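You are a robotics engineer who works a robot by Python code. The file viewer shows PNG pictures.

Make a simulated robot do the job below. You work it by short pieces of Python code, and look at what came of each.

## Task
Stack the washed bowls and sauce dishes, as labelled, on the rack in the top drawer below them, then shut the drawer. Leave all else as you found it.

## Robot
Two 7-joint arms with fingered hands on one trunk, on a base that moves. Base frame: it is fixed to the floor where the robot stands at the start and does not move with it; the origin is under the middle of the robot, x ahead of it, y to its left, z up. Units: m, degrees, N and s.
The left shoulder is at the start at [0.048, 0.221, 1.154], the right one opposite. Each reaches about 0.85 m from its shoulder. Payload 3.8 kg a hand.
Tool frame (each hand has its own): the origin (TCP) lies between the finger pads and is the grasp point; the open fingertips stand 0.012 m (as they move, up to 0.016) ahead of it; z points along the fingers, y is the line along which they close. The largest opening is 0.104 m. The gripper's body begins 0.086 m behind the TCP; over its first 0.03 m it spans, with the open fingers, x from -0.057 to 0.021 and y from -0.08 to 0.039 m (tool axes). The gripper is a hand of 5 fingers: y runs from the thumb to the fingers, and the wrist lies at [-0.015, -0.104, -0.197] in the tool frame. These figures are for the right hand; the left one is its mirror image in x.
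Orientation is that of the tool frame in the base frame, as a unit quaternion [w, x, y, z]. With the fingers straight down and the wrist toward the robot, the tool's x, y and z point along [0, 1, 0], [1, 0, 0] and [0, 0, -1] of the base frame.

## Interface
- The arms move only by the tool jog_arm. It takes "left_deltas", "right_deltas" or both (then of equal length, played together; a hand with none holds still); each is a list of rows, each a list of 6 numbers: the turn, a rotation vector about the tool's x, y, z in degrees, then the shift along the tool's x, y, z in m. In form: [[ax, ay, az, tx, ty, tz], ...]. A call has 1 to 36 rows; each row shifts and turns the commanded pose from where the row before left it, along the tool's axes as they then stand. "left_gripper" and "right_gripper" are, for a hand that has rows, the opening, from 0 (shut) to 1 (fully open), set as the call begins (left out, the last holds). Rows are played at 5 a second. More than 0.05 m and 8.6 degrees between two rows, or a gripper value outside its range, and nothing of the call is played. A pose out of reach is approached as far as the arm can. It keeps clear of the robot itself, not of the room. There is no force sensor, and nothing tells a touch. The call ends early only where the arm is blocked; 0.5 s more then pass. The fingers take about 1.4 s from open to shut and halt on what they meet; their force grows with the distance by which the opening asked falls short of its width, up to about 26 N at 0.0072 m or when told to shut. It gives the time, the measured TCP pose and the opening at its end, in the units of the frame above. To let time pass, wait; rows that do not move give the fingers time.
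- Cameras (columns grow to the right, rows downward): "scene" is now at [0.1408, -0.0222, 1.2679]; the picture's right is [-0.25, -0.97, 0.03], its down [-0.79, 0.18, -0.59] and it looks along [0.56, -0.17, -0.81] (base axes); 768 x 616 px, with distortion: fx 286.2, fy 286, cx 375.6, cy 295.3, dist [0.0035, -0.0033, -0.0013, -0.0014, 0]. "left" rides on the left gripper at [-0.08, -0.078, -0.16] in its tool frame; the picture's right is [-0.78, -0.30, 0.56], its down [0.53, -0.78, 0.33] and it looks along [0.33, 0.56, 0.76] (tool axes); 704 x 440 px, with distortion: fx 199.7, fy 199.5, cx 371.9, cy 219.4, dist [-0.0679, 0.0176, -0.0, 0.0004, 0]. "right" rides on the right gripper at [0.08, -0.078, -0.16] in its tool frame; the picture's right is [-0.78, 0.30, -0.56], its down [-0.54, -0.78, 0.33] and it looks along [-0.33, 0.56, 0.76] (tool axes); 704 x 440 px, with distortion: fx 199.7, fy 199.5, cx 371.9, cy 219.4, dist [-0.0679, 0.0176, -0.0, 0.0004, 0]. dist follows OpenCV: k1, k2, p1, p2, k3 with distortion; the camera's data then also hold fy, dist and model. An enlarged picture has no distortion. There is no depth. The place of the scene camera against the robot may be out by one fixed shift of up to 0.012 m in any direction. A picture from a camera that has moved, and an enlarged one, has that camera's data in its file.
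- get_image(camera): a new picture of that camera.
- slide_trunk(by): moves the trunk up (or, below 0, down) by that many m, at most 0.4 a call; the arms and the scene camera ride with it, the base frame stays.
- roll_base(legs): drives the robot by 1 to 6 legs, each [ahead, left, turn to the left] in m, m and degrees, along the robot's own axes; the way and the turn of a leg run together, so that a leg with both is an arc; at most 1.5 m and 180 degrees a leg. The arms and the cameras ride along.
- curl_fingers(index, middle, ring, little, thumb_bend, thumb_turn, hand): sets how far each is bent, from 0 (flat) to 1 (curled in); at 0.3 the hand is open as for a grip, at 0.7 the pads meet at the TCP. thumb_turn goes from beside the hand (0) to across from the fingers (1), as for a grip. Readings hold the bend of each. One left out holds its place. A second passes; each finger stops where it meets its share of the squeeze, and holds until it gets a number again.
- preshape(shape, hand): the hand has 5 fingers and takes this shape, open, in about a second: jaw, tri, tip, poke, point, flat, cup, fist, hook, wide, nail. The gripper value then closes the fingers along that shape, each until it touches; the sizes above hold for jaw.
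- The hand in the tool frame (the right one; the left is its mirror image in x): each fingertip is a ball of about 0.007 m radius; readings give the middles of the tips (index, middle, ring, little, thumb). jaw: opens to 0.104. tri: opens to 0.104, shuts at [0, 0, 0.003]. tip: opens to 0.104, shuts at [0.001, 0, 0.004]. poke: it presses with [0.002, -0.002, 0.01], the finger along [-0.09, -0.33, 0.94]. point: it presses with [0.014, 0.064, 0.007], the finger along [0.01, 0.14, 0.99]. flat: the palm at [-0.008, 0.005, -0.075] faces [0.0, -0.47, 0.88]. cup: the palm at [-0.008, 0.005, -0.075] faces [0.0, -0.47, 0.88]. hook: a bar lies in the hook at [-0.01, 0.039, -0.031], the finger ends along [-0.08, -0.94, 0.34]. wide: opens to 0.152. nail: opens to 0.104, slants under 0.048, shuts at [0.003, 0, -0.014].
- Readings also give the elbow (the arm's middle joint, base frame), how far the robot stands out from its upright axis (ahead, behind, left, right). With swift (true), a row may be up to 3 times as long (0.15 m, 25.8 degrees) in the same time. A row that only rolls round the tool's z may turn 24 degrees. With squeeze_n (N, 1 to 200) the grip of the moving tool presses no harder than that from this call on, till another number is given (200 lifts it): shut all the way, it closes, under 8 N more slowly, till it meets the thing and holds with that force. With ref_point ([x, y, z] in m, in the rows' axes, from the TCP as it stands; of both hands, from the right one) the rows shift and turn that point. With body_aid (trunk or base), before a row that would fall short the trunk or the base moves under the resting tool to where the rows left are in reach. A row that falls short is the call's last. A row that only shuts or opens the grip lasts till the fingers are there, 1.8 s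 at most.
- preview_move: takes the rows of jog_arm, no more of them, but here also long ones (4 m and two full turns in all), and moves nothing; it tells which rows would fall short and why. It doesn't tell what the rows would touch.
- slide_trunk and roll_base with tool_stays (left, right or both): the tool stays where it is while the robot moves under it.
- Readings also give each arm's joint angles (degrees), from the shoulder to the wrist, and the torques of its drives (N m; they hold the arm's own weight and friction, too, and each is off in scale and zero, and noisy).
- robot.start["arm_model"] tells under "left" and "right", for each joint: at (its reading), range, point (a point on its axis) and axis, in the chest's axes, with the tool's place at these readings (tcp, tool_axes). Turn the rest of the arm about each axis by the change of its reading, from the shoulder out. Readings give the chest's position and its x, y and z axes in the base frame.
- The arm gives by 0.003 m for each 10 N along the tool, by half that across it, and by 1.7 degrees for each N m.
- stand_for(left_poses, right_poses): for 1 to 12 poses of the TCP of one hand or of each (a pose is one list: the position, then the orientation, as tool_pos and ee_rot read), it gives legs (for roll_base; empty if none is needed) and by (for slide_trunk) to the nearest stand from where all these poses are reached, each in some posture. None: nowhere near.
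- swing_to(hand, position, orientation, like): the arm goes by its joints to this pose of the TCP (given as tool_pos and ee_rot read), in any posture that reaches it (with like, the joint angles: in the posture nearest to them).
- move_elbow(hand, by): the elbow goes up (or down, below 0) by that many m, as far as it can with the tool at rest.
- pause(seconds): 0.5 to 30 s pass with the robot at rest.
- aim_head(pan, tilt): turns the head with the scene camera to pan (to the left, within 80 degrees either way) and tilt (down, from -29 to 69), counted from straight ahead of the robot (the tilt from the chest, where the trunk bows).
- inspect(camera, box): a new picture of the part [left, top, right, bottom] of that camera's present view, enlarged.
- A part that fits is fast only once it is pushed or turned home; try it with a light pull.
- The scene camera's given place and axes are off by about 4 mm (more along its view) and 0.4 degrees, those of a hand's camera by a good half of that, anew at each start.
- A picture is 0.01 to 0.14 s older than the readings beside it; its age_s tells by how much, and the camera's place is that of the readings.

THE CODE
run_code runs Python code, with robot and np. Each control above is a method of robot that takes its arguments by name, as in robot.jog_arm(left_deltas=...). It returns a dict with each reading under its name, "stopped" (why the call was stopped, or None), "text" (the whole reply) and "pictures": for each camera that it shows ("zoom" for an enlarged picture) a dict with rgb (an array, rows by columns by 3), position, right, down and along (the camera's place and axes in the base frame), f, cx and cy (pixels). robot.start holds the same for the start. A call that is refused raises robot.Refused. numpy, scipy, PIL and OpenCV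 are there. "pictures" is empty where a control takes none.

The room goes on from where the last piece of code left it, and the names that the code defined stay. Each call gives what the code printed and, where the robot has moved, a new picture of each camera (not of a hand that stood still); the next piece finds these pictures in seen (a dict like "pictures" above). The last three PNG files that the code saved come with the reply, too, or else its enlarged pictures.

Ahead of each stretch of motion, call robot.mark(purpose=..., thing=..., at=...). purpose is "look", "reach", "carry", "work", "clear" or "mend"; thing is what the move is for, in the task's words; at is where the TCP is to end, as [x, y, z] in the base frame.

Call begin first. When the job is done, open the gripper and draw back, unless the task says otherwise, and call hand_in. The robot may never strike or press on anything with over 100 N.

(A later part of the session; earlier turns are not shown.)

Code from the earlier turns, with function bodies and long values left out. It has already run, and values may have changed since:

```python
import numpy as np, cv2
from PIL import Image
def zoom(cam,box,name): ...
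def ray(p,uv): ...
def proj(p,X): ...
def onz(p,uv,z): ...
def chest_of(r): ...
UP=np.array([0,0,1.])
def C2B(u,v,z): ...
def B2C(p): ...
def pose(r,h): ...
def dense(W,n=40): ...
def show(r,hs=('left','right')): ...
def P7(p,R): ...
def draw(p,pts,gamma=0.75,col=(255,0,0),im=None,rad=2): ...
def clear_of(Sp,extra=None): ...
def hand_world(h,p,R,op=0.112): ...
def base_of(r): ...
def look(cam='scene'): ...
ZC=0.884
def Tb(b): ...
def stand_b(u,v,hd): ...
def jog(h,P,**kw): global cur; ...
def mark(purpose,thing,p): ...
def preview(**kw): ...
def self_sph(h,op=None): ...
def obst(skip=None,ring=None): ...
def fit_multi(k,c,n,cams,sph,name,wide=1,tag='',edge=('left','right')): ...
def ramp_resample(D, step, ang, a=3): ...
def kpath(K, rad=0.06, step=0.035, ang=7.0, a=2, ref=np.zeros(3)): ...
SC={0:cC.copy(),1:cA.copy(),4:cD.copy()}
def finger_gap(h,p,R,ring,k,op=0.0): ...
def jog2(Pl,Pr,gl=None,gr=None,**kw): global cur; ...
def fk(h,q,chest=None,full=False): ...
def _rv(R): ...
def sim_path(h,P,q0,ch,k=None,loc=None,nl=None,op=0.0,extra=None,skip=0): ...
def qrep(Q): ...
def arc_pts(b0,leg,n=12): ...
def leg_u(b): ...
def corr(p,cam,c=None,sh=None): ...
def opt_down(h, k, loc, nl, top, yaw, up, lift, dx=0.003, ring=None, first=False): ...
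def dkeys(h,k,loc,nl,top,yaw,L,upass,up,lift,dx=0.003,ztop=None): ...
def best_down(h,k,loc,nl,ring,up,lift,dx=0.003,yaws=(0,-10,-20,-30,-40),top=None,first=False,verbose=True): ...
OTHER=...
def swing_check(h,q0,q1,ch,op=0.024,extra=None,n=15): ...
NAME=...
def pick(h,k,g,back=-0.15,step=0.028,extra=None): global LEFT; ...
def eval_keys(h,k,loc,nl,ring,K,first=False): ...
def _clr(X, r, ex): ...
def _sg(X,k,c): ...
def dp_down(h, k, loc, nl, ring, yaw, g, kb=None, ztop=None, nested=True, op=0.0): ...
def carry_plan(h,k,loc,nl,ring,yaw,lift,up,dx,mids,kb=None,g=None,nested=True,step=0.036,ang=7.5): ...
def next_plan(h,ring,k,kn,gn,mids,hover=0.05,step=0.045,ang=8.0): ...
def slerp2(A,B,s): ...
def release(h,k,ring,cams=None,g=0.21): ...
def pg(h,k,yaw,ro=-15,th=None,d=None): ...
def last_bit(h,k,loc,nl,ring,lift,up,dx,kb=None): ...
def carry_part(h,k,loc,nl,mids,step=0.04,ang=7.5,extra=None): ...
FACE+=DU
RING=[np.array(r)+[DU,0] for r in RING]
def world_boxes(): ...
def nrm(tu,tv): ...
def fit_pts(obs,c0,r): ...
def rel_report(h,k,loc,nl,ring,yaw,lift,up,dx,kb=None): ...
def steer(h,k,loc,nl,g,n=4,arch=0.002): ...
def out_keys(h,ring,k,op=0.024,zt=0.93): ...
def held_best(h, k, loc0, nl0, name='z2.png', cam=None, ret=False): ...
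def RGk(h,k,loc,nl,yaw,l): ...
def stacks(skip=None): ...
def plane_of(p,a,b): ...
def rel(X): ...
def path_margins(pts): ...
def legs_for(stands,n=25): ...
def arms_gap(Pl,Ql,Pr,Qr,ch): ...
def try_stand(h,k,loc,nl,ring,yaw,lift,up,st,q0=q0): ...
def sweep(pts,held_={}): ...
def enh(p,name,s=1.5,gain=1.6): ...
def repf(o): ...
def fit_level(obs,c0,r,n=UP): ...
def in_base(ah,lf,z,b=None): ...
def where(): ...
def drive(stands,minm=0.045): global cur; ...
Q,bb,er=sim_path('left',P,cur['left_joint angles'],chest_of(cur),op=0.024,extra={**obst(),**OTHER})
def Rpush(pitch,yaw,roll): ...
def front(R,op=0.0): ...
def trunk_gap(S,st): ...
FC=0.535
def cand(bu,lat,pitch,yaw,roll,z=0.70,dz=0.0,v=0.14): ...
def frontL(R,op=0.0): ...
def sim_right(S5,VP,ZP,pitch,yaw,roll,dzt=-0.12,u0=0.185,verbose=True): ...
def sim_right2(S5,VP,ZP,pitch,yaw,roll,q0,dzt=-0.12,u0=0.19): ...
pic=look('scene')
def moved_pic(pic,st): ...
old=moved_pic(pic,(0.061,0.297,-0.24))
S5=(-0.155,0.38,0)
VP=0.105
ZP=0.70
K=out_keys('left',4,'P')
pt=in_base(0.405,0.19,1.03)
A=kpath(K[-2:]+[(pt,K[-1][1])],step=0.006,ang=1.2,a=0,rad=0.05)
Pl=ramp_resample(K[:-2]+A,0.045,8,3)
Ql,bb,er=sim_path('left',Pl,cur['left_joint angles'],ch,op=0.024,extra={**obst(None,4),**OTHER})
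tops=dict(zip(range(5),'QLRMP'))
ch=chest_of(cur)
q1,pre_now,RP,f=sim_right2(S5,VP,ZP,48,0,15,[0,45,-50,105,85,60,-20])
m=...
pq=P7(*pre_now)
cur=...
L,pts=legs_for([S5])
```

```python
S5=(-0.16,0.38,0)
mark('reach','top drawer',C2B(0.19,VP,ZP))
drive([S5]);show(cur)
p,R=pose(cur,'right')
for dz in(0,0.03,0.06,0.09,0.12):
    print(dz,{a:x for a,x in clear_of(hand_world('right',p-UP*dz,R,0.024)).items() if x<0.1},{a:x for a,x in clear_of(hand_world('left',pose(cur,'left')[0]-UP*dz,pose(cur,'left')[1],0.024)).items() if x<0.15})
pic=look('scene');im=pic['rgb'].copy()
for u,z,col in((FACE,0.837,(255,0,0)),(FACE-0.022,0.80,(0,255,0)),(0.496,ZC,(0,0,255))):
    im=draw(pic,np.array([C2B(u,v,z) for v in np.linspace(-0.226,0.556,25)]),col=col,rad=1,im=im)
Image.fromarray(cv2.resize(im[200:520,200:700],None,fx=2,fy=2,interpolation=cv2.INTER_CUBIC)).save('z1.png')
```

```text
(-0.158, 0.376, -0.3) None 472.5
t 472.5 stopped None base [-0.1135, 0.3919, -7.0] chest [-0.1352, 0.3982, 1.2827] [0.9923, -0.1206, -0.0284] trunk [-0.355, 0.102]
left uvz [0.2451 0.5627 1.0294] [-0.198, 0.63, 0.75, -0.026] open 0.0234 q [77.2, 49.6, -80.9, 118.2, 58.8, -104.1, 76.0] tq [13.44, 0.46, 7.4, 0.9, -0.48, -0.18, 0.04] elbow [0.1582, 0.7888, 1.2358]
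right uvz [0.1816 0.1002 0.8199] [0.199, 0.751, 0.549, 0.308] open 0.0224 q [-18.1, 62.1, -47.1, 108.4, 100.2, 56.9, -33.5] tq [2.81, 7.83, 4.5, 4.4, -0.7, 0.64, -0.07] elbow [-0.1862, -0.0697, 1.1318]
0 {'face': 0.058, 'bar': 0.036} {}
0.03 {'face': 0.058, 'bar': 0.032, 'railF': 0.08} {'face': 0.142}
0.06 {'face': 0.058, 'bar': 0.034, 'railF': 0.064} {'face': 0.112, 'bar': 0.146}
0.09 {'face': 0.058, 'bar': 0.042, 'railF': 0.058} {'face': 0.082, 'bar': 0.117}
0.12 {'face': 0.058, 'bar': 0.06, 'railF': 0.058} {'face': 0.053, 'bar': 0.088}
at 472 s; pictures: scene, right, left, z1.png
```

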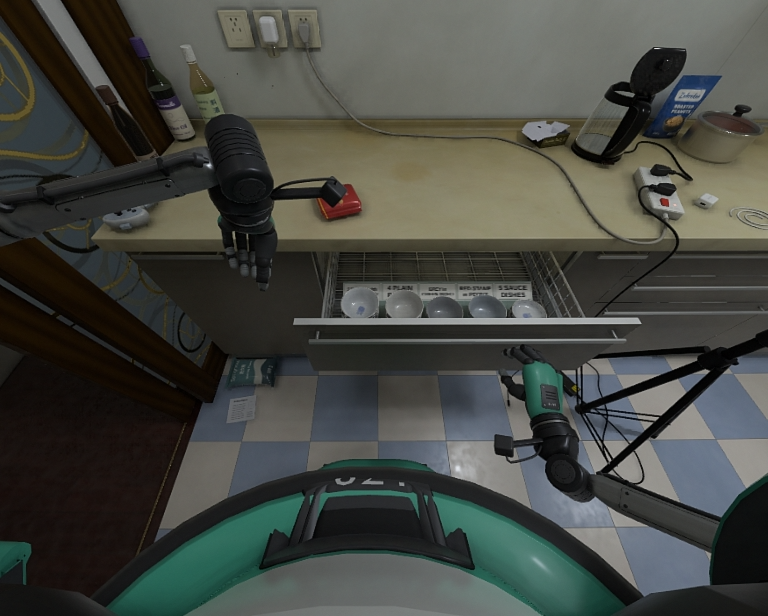

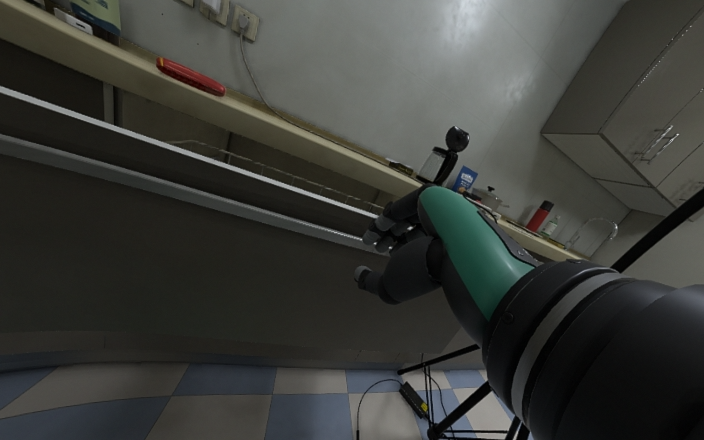

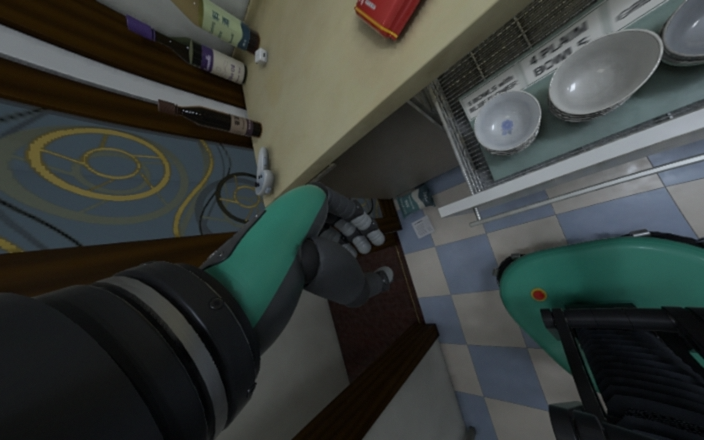

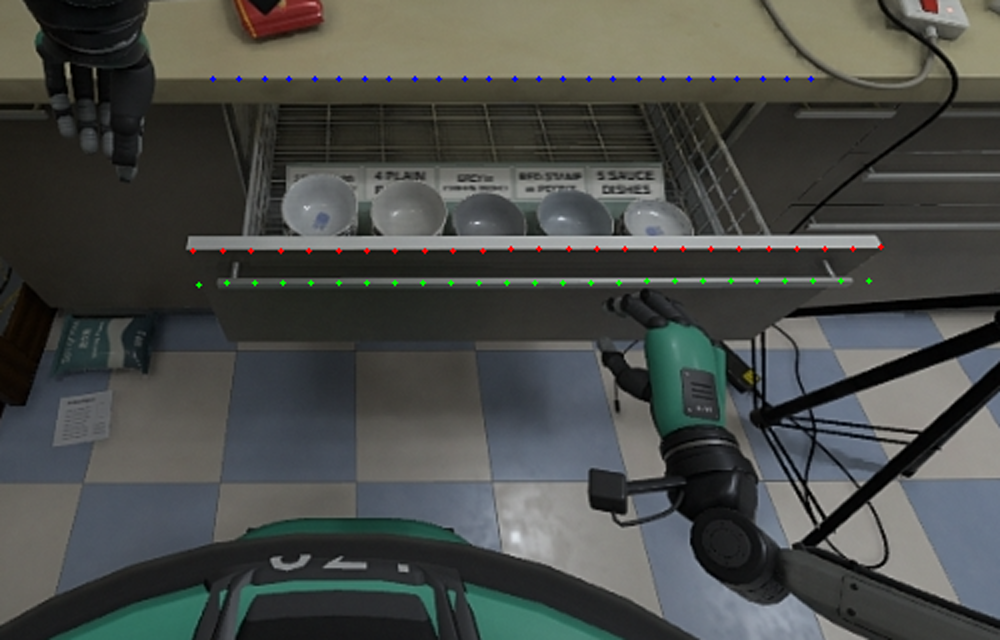

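```python
mark('reach','top drawer',pose(cur,'right')[0]-UP*0.12)
cur=robot.slide_trunk(by=-0.12);show(cur)
p,R=pose(cur,'right');f,i=front(R);print(f,i,clear_of(hand_world('right',p,R,0.024)))
u0,v0,z0=B2C(p)
def push_path(p,R,u1,v1,z1,steps):
    # smooth start and stop along the drawer's way
    s=np.r_[0,np.cumsum(steps)];s/=s[-1];a=B2C(p);b=np.array([u1,v1,z1])
    return [(C2B(*(a+(b-a)*x)),R) for x in s]
Pfull=push_path(p,R,FC-f+0.01,v0+0.015,0.70,[1]*20)
print(preview(right=Pfull))
Q,bb,er=sim_path('right',Pfull,cur['right_joint angles'],chest_of(cur));print(qrep(Q),er,Q[-1].round())
```

```text
t 474.5 stopped None base [-0.1133, 0.3917, -7.0] chest [-0.1065, 0.3926, 1.162] [0.9843, -0.1198, -0.1295] trunk [-0.235, 0.222]
left uvz [0.2459 0.5615 0.9116] [-0.198, 0.63, 0.75, -0.027] open 0.0234 q [64.9, 48.3, -61.4, 124.7, 50.6, -115.3, 72.8] tq [11.73, 1.01, 6.1, 1.28, -0.54, -0.1, -0.02] elbow [0.1692, 0.7872, 1.0525]
right uvz [0.1824 0.0978 0.7015] [0.198, 0.751, 0.55, 0.309] open 0.0224 q [-32.8, 53.7, -25.5, 111.7, 89.5, 48.4, -33.8] tq [1.13, 5.17, 3.91, 4.8, -0.7, 0.64, 0.0] elbow [-0.2162, -0.0404, 1.0025]
0.019312679141558448 16 {'face': 0.057, 'bar': 0.058, 'counter': 0.308, 'railR': 0.237, 'railL': 0.401, 'railF': 0.057}
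Traceback (most recent call last):
  File "code272", line 9, in <module>
    Pfull=push_path(p,R,FC-f+0.01,v0+0.015,0.70,[1]*20)
  File "code272", line 7, in push_path
    s=np.r_[0,np.cumsum(steps)];s/=s[-1];a=B2C(p);b=np.array([u1,v1,z1])
                                ^^^^^^^^
numpy._core._exceptions._UFuncOutputCastingError: Cannot cast ufunc 'divide' output from dtype('float64') to dtype('int64') with casting rule 'same_kind'
at 474 s; pictures: scene, right, left
```

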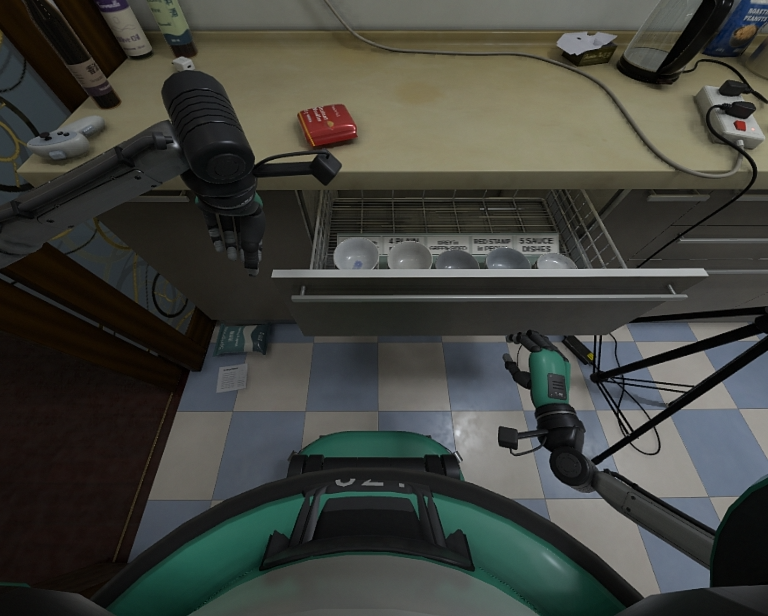

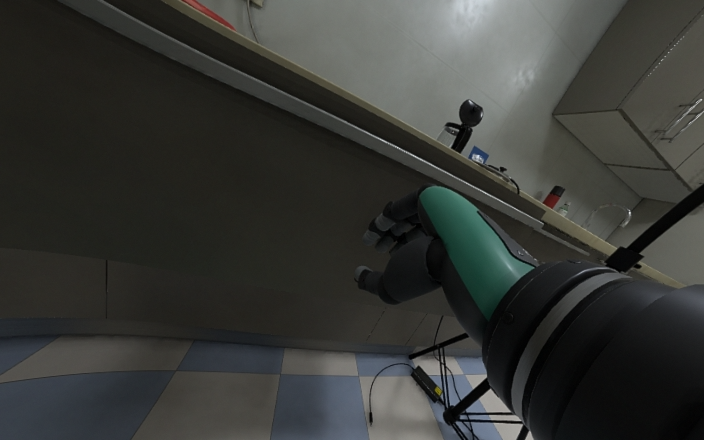

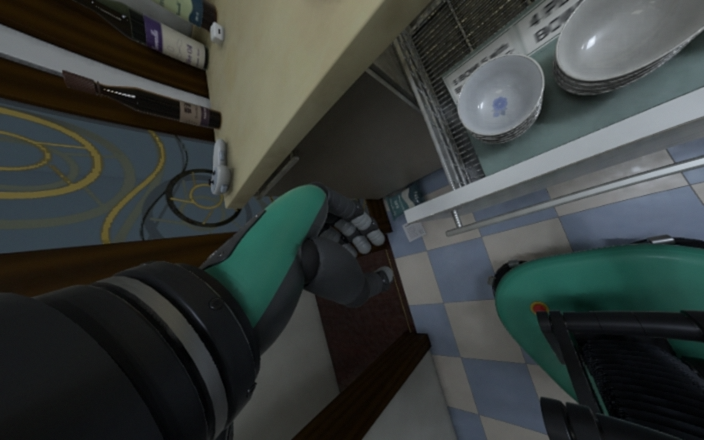

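```python
def push_path(p,R,u1,v1,z1,steps):
    s=np.r_[0.,np.cumsum(steps)];s=s/s[-1];a=B2C(p);b=np.array([u1,v1,z1])
    return [(C2B(*(a+(b-a)*x)),R) for x in s]
p,R=pose(cur,'right');f,i=front(R);u0,v0,z0=B2C(p)
Pfull=push_path(p,R,FC-f+0.012,v0,0.70,[1.]*20)
print(preview(right=Pfull))
Q,bb,er=sim_path('right',Pfull,cur['right_joint angles'],chest_of(cur));print(qrep(Q),er,Q[-1].round())
steps=[0.004,0.009,0.013,0.012,0.009,0.006,0.005,0.005,0.005,0.007,0.010,0.013]+[0.016]*11+[0.014,0.011,0.008,0.005,0.003]
print(len(steps),sum(steps),'contact after',FACE-f-u0,np.cumsum(steps)[:10].round(3),'face ends at',u0+sum(steps)+f)
```

```text
True
q4 53..111 q6 17..48 q1 -32..33 q2 25..53 q7 -50..-32 0.0001963191283552705 [ 33.  25. -37.  54.  89.  17. -32.]
28 0.315 contact after 0.06459431589729484 [0.004 0.013 0.026 0.038 0.047 0.053 0.058 0.063 0.068 0.075] face ends at 0.5167056841027052
at 474 s; pictures: scene
```

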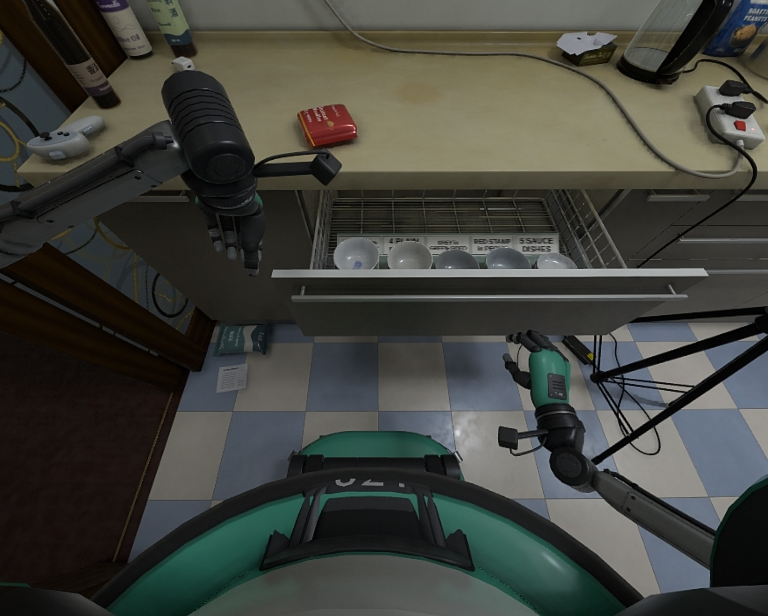

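```python
st=robot.start['pictures'];print(st.keys())
pic0=st['scene']
try: pic0c=corr(pic0,'scene')
except Exception as e: print(e);pic0c=pic0
im=pic0['rgb'].copy()
im=draw(pic0,np.array([C2B(FC-0.022,v,0.80) for v in np.linspace(-0.2,0.53,15)]),col=(0,255,0),rad=0,im=im)
im=draw(pic0,np.array([C2B(FC,v,0.575) for v in np.linspace(-0.226,0.556,15)]),col=(255,0,0),rad=0,im=im)
im=draw(pic0,np.array([C2B(0.496,v,0.84) for v in np.linspace(-0.226,0.556,15)]),col=(0,0,255),rad=0,im=im)
uv=proj(pic0,np.array([C2B(FC,v,z) for v in(-0.26,0.6) for z in(0.55,0.9)]));lo=np.maximum(uv.min(0)-10,0).astype(int);hi=(uv.max(0)+10).astype(int);print(lo,hi)
Image.fromarray(cv2.resize(np.clip(im[lo[1]:hi[1],lo[0]:hi[0]]*1.4,0,255).astype(np.uint8),None,fx=3,fy=3,interpolation=cv2.INTER_CUBIC)).save('z1.png')
Image.fromarray(pic0['rgb']).save('z2.png')
```

```text
dict_keys(['scene', 'right', 'left'])
[  0 222] [482 367]
at 474 s; pictures: z1.png, z2.png
```

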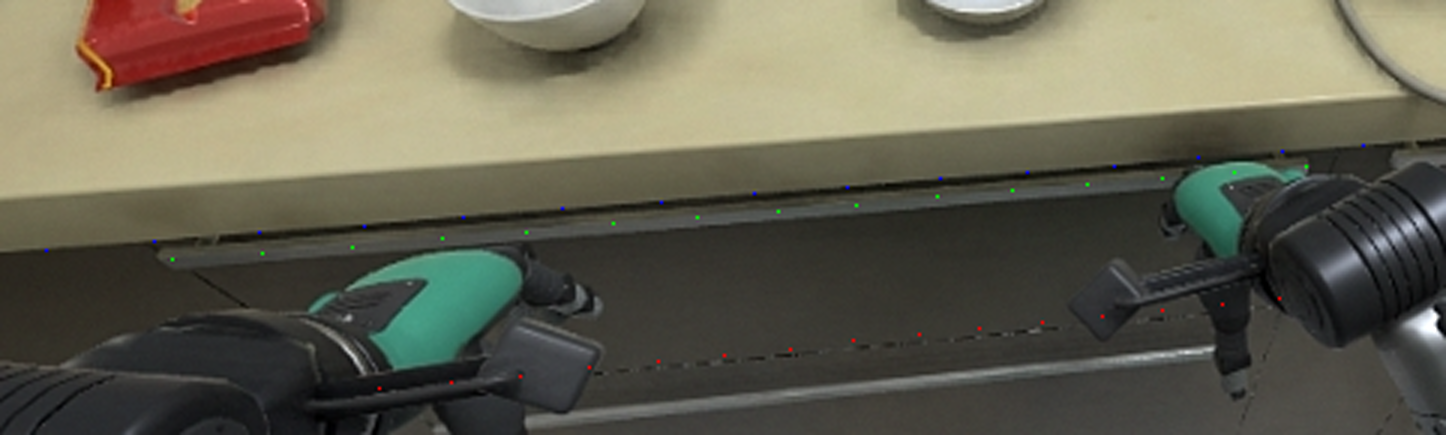

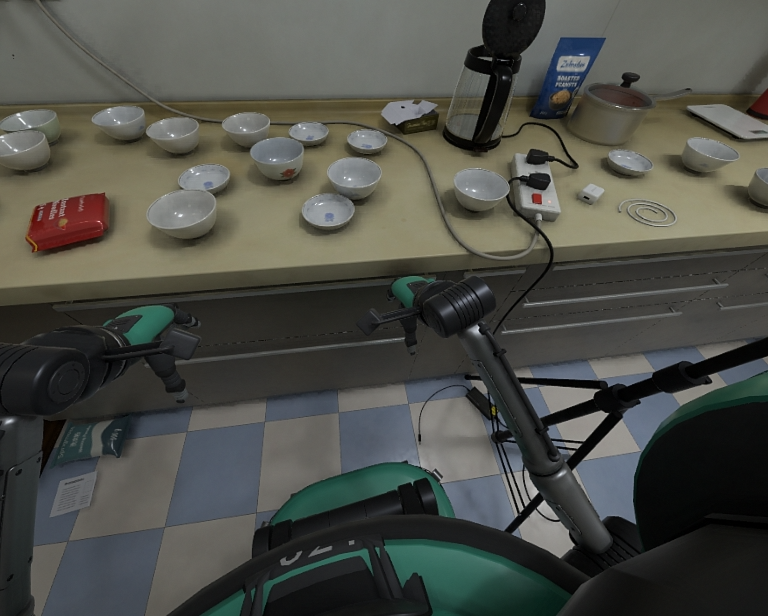

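```python
p,R=pose(cur,'right')
P=push_path(p,R,0.513-f,v0,0.70,steps)
mark('work','top drawer',C2B(FC-f,v0,0.70)); jog('right',P,g=0); show(cur)
print('err',B2C(pose(cur,'right')[0]-P[-1][0]).round(4),cur['right_fingertips'],cur['right_bend'])
cmdP=P[-1]
z=corr(zoom('scene',[260,150,660,290],'z1.png'),'scene')
```

```text
t 480.5 stopped None base [-0.1133, 0.3918, -7.0] chest [-0.1061, 0.3927, 1.162] [0.9843, -0.1197, -0.1298] trunk [-0.235, 0.222]
left uvz [0.246  0.5622 0.9098] [-0.199, 0.63, 0.75, -0.027] open 0.0234 q [64.8, 48.2, -61.5, 124.6, 50.5, -115.2, 72.8] tq [12.12, 1.46, 6.6, 1.64, -0.45, -0.21, 0.04] elbow [0.1717, 0.7847, 1.0533]
right uvz [0.4928 0.0995 0.6989] [0.198, 0.751, 0.55, 0.309] open 0.0004 q [24.0, 27.7, -30.8, 64.9, 96.5, 17.2, -43.5] tq [13.23, 4.29, 5.54, 5.56, -0.36, 0.72, 0.01] elbow [-0.0084, 0.0345, 0.9097]
err [-0.0009  0.0017 -0.0011] [[0.0066, 0.003, 0.0037], [-0.0123, -0.0014, 0.0017], [-0.0287, 0.0035, 0.0003], [-0.043, 0.0059, -0.0121], [-0.0007, 0.0, -0.0009]] [0.7, 0.72, 0.71, 0.71, 0.75, 1.0]
at 480 s; pictures: scene, right, z1.png
```

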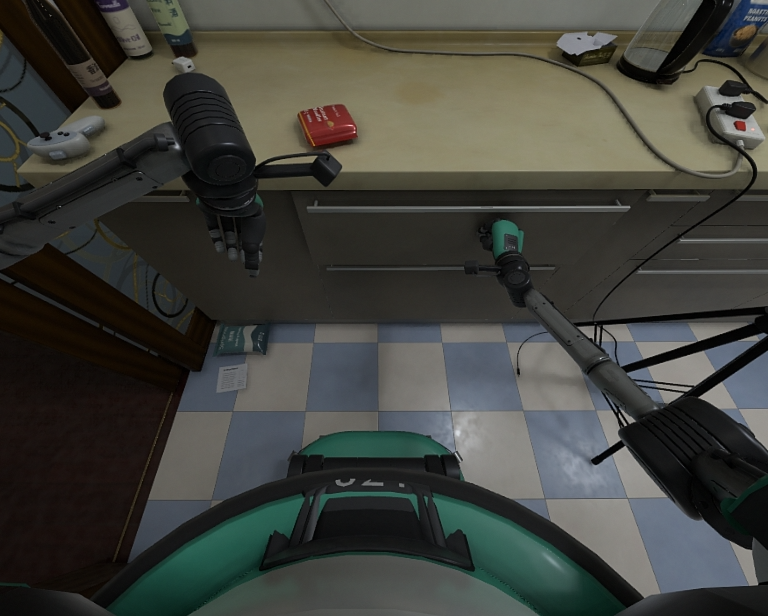

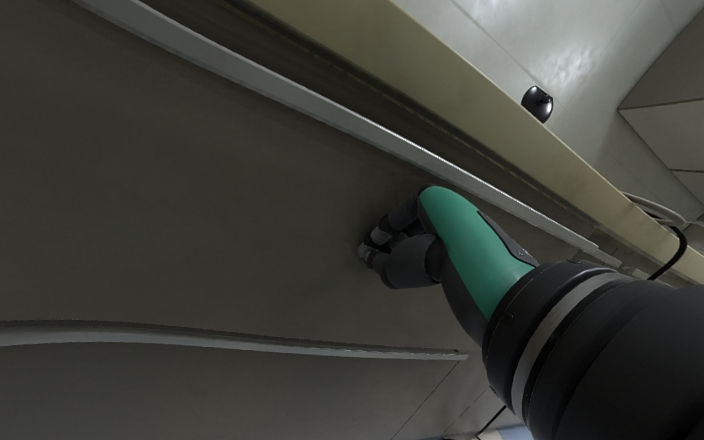

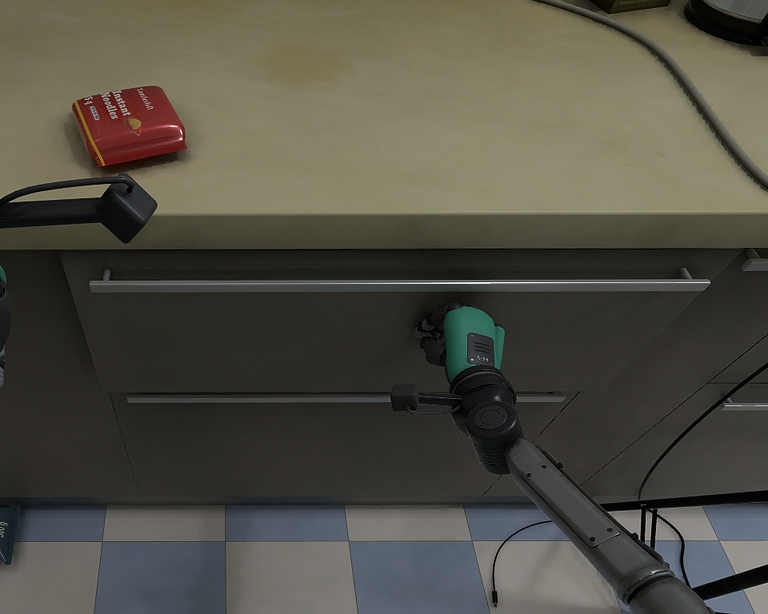

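```python
zr=corr(zoom('scene',[550,170,730,314],'z1.png'),'scene')
zl=corr(zoom('scene',[240,170,420,314],'z2.png'),'scene')
for nme in('z1.png','z2.png'):
    im=np.array(Image.open(nme)).astype(float);Image.fromarray(np.clip((im-20)*2.4,0,255).astype(np.uint8)).save(nme)
print(B2C(np.ravel(onz(z,np.array([[400,286.5]]),0.80))).round(4))
```

```text
[0.479  0.1615 0.8   ]
at 480 s; pictures: z1.png, z2.png
```

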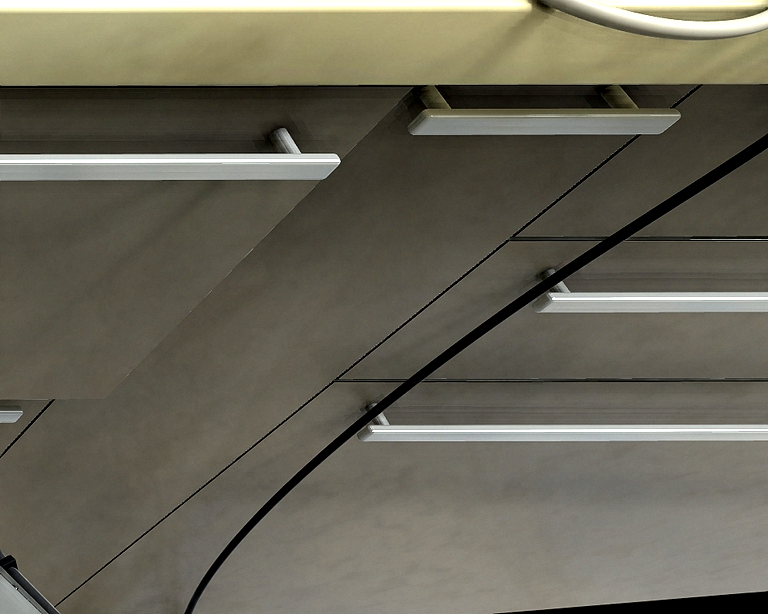

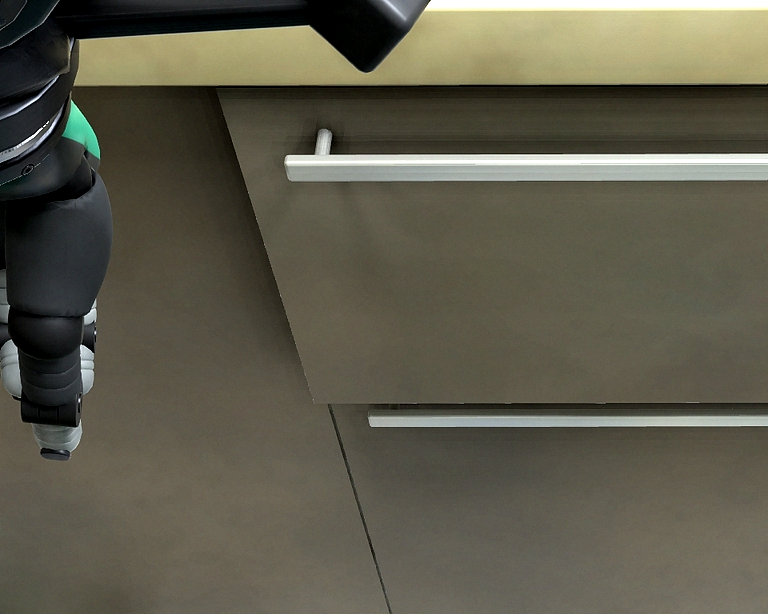

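```python
a=B2C(np.ravel(onz(zr,np.array([[300,179.5]]),0.792)));b=B2C(np.ravel(onz(zr,np.array([[430,135.]]),0.792)));print(a.round(4),b.round(4),'left',(b-a)[0].round(4))
def onu(p,px,u):
    V=B2C(np.ravel(ray(p,np.array([px],float))));o=B2C(np.array(p['position']));return o+V*(u-o[0])/V[0]
def onv(p,px,v):
    V=B2C(np.ravel(ray(p,np.array([px],float))));o=B2C(np.array(p['position']));return o+V*(v-o[1])/V[1]
s1=onu(zr,(53,401),FC);s2=onu(zr,(0,457),FC);print('seam',s1.round(4),s2.round(4))
print('corner',onv(zr,(105,399),s1[1]+0.001).round(4))
print(front(pose(cur,'right')[1]),B2C(pose(cur,'right')[0]))
```

```text
[ 0.478  -0.1903  0.792 ] [ 0.5126 -0.2785  0.792 ] left 0.0346
seam [ 0.535  -0.2303  0.5145] [ 0.535  -0.2296  0.4378]
corner [ 0.5009 -0.2293  0.5625]
(np.float64(0.019312679141558448), np.int64(16)) [0.4928 0.0995 0.6989]
at 480 s; pictures: none, as the robot has not moved
```

```python
p,R=pose(cur,'right');u0,v0,z0=B2C(p)
st2=[0.003,0.005,0.006,0.006,0.005,0.004,0.003,0.002,0.0015,0.001,0.001]
P=push_path(p,R,u0+sum(st2),v0,z0,st2);print(sum(st2))
assert preview(right=P)
mark('work','top drawer',P[-1][0]); jog('right',P); show(cur)
print('err',B2C(pose(cur,'right')[0]-P[-1][0]).round(4),cur['right_fingertips'],cur['right_bend'])
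zr=corr(zoom('scene',[550,170,730,314],'z1.png'),'scene')
zl=corr(zoom('scene',[240,170,420,314],'z2.png'),'scene')
for nme in('z1.png','z2.png'):
    im=np.array(Image.open(nme)).astype(float);Image.fromarray(np.clip((im-20)*2.4,0,255).astype(np.uint8)).save(nme)
```

```text
0.0375
t 483.0 stopped None base [-0.1135, 0.3918, -7.1] chest [-0.1076, 0.3936, 1.1623] [0.9844, -0.1201, -0.1288] trunk [-0.235, 0.222]
left uvz [0.2456 0.5615 0.91  ] [-0.197, 0.631, 0.75, -0.026] open 0.0234 q [64.8, 48.2, -61.5, 124.6, 50.5, -115.1, 72.8] tq [12.04, 1.4, 6.58, 1.55, -0.45, -0.21, 0.01] elbow [0.1717, 0.7847, 1.0533]
right uvz [0.5293 0.0992 0.7004] [0.198, 0.751, 0.549, 0.309] open 0.0004 q [33.2, 24.7, -35.5, 52.8, 87.2, 16.7, -31.6] tq [15.61, 3.02, 5.36, 5.74, -0.33, 0.89, 0.01] elbow [0.0323, 0.0436, 0.9239]
err [-0.001  -0.0003  0.0015] [[0.0066, 0.003, 0.0037], [-0.0123, -0.0014, 0.0017], [-0.0287, 0.0035, 0.0003], [-0.043, 0.0059, -0.0121], [-0.0011, 0.001, 0.0003]] [0.71, 0.72, 0.71, 0.71, 0.75, 1.0]
at 483 s; pictures: scene, right, z1.png, z2.png
```

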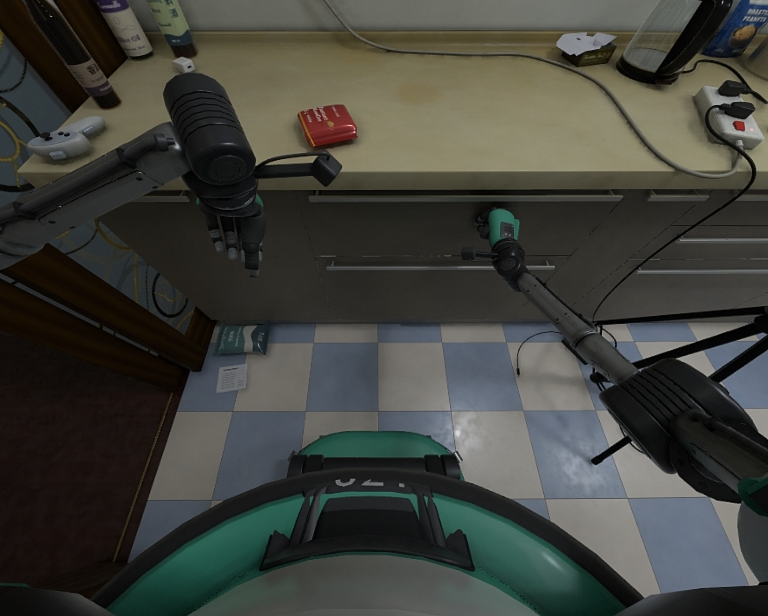

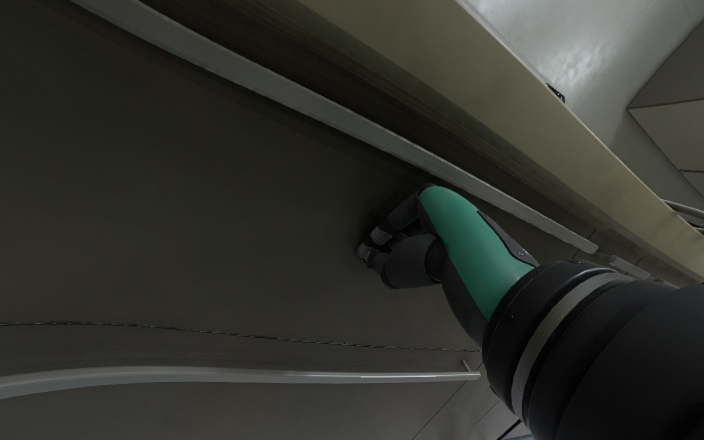

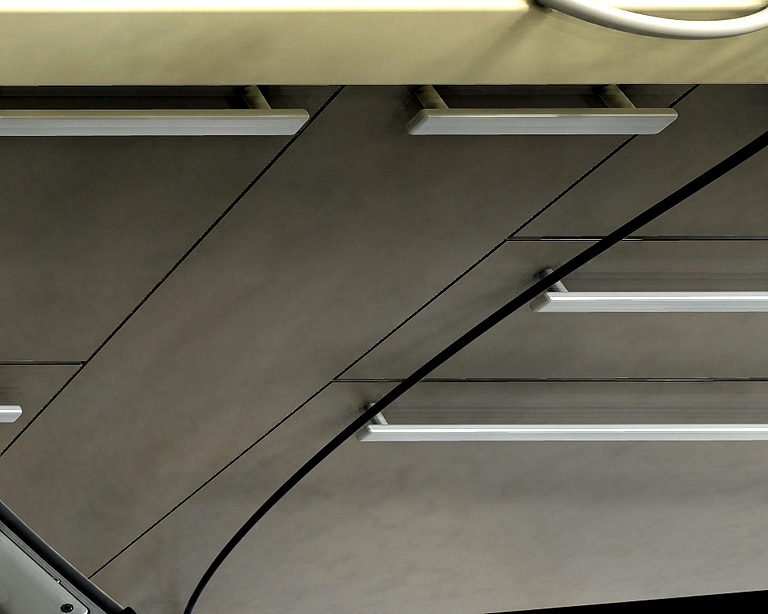

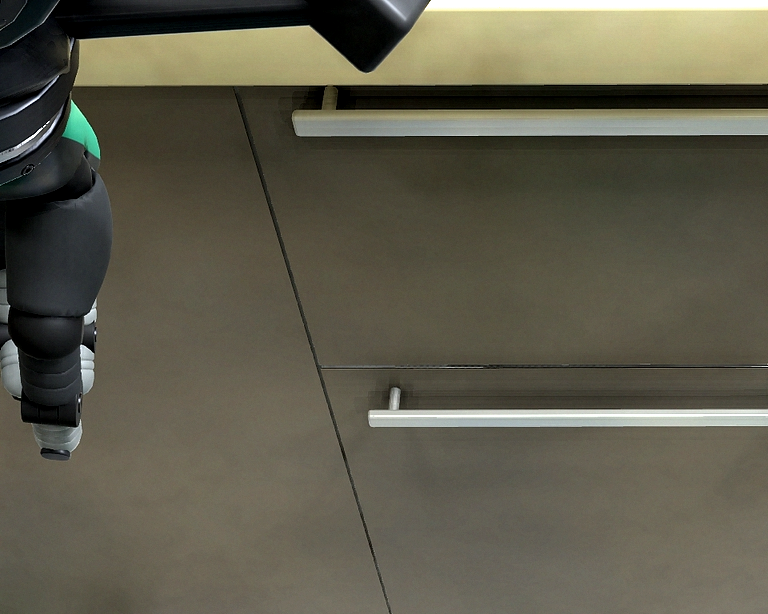

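```python
p,R=pose(cur,'right');u0,v0,z0=B2C(p)
st3=[0.014,0.028,0.038,0.04,0.04,0.035,0.025,0.014,0.006]
P=push_path(p,R,u0-sum(st3),v0,z0+0.01,st3)
assert preview(right=P)
mark('clear','top drawer',P[-1][0]); jog2([pose(cur,'left')],P,gl=1,gr=1); show(cur)
zr=corr(zoom('scene',[550,170,730,314],'z1.png'),'scene')
im=np.array(Image.open('z1.png')).astype(float);Image.fromarray(np.clip((im-20)*2.4,0,255).astype(np.uint8)).save('z1.png')
```

```text
t 485.1 stopped None base [-0.1133, 0.3917, -7.0] chest [-0.1062, 0.3937, 1.1614] [0.9842, -0.1198, -0.1303] trunk [-0.235, 0.222]
left uvz [0.2473 0.5615 0.9082] [-0.199, 0.631, 0.75, -0.027] open 0.0972 q [64.8, 48.2, -61.4, 124.6, 50.5, -115.2, 72.8] tq [12.18, 1.38, 6.67, 1.72, -0.5, -0.23, 0.02] elbow [0.1713, 0.7865, 1.0556]
right uvz [0.2913 0.099  0.7078] [0.198, 0.751, 0.55, 0.309] open 0.1039 q [-15.6, 45.3, -23.4, 104.6, 100.5, 33.7, -45.7] tq [3.42, 6.54, 5.41, 5.72, -0.62, 0.47, 0.01] elbow [-0.1762, -0.023, 0.9501]
at 485 s; pictures: scene, right, left, z1.png
```

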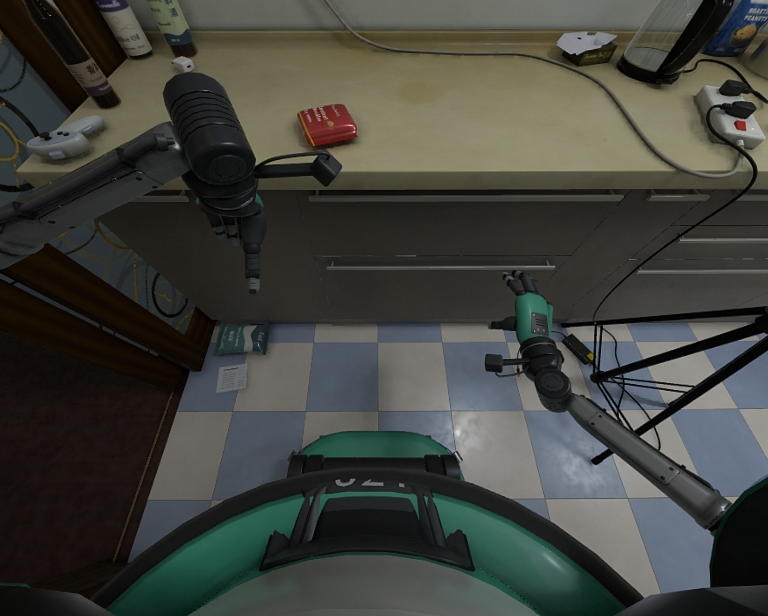

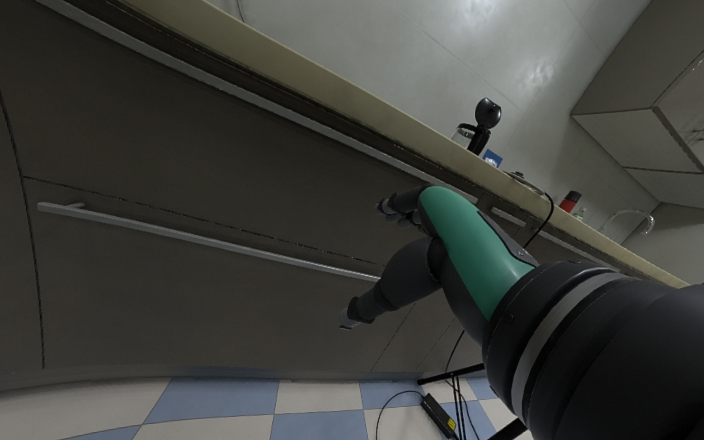

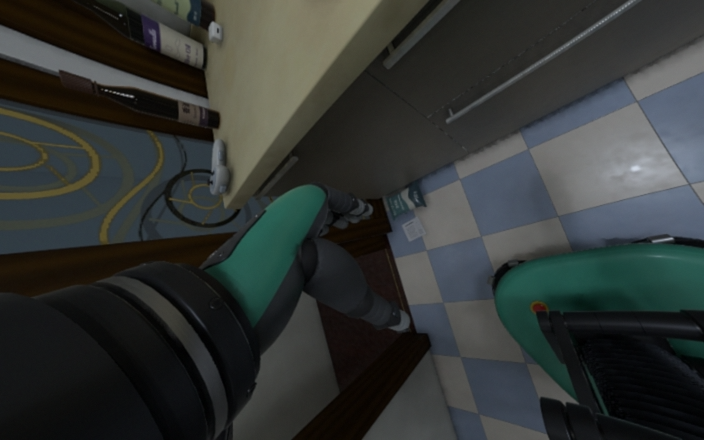

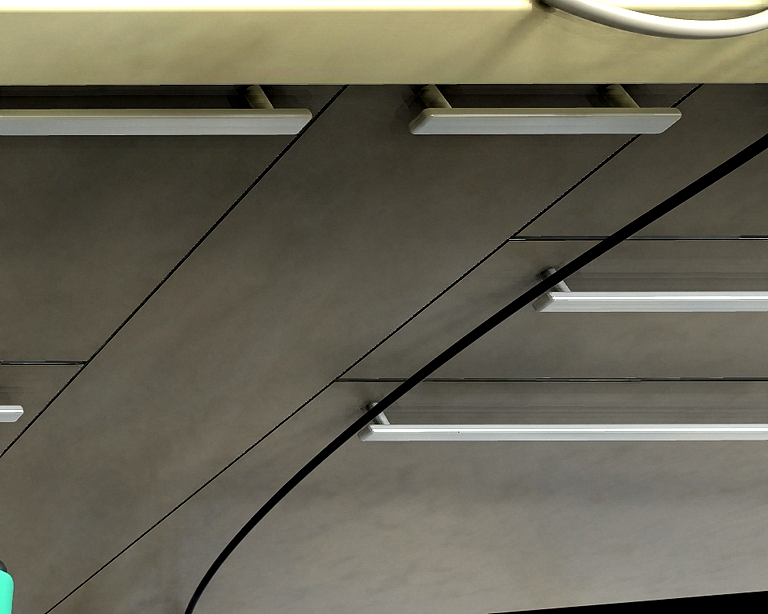

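Request:
hand_in()

```text
Handed in.
```

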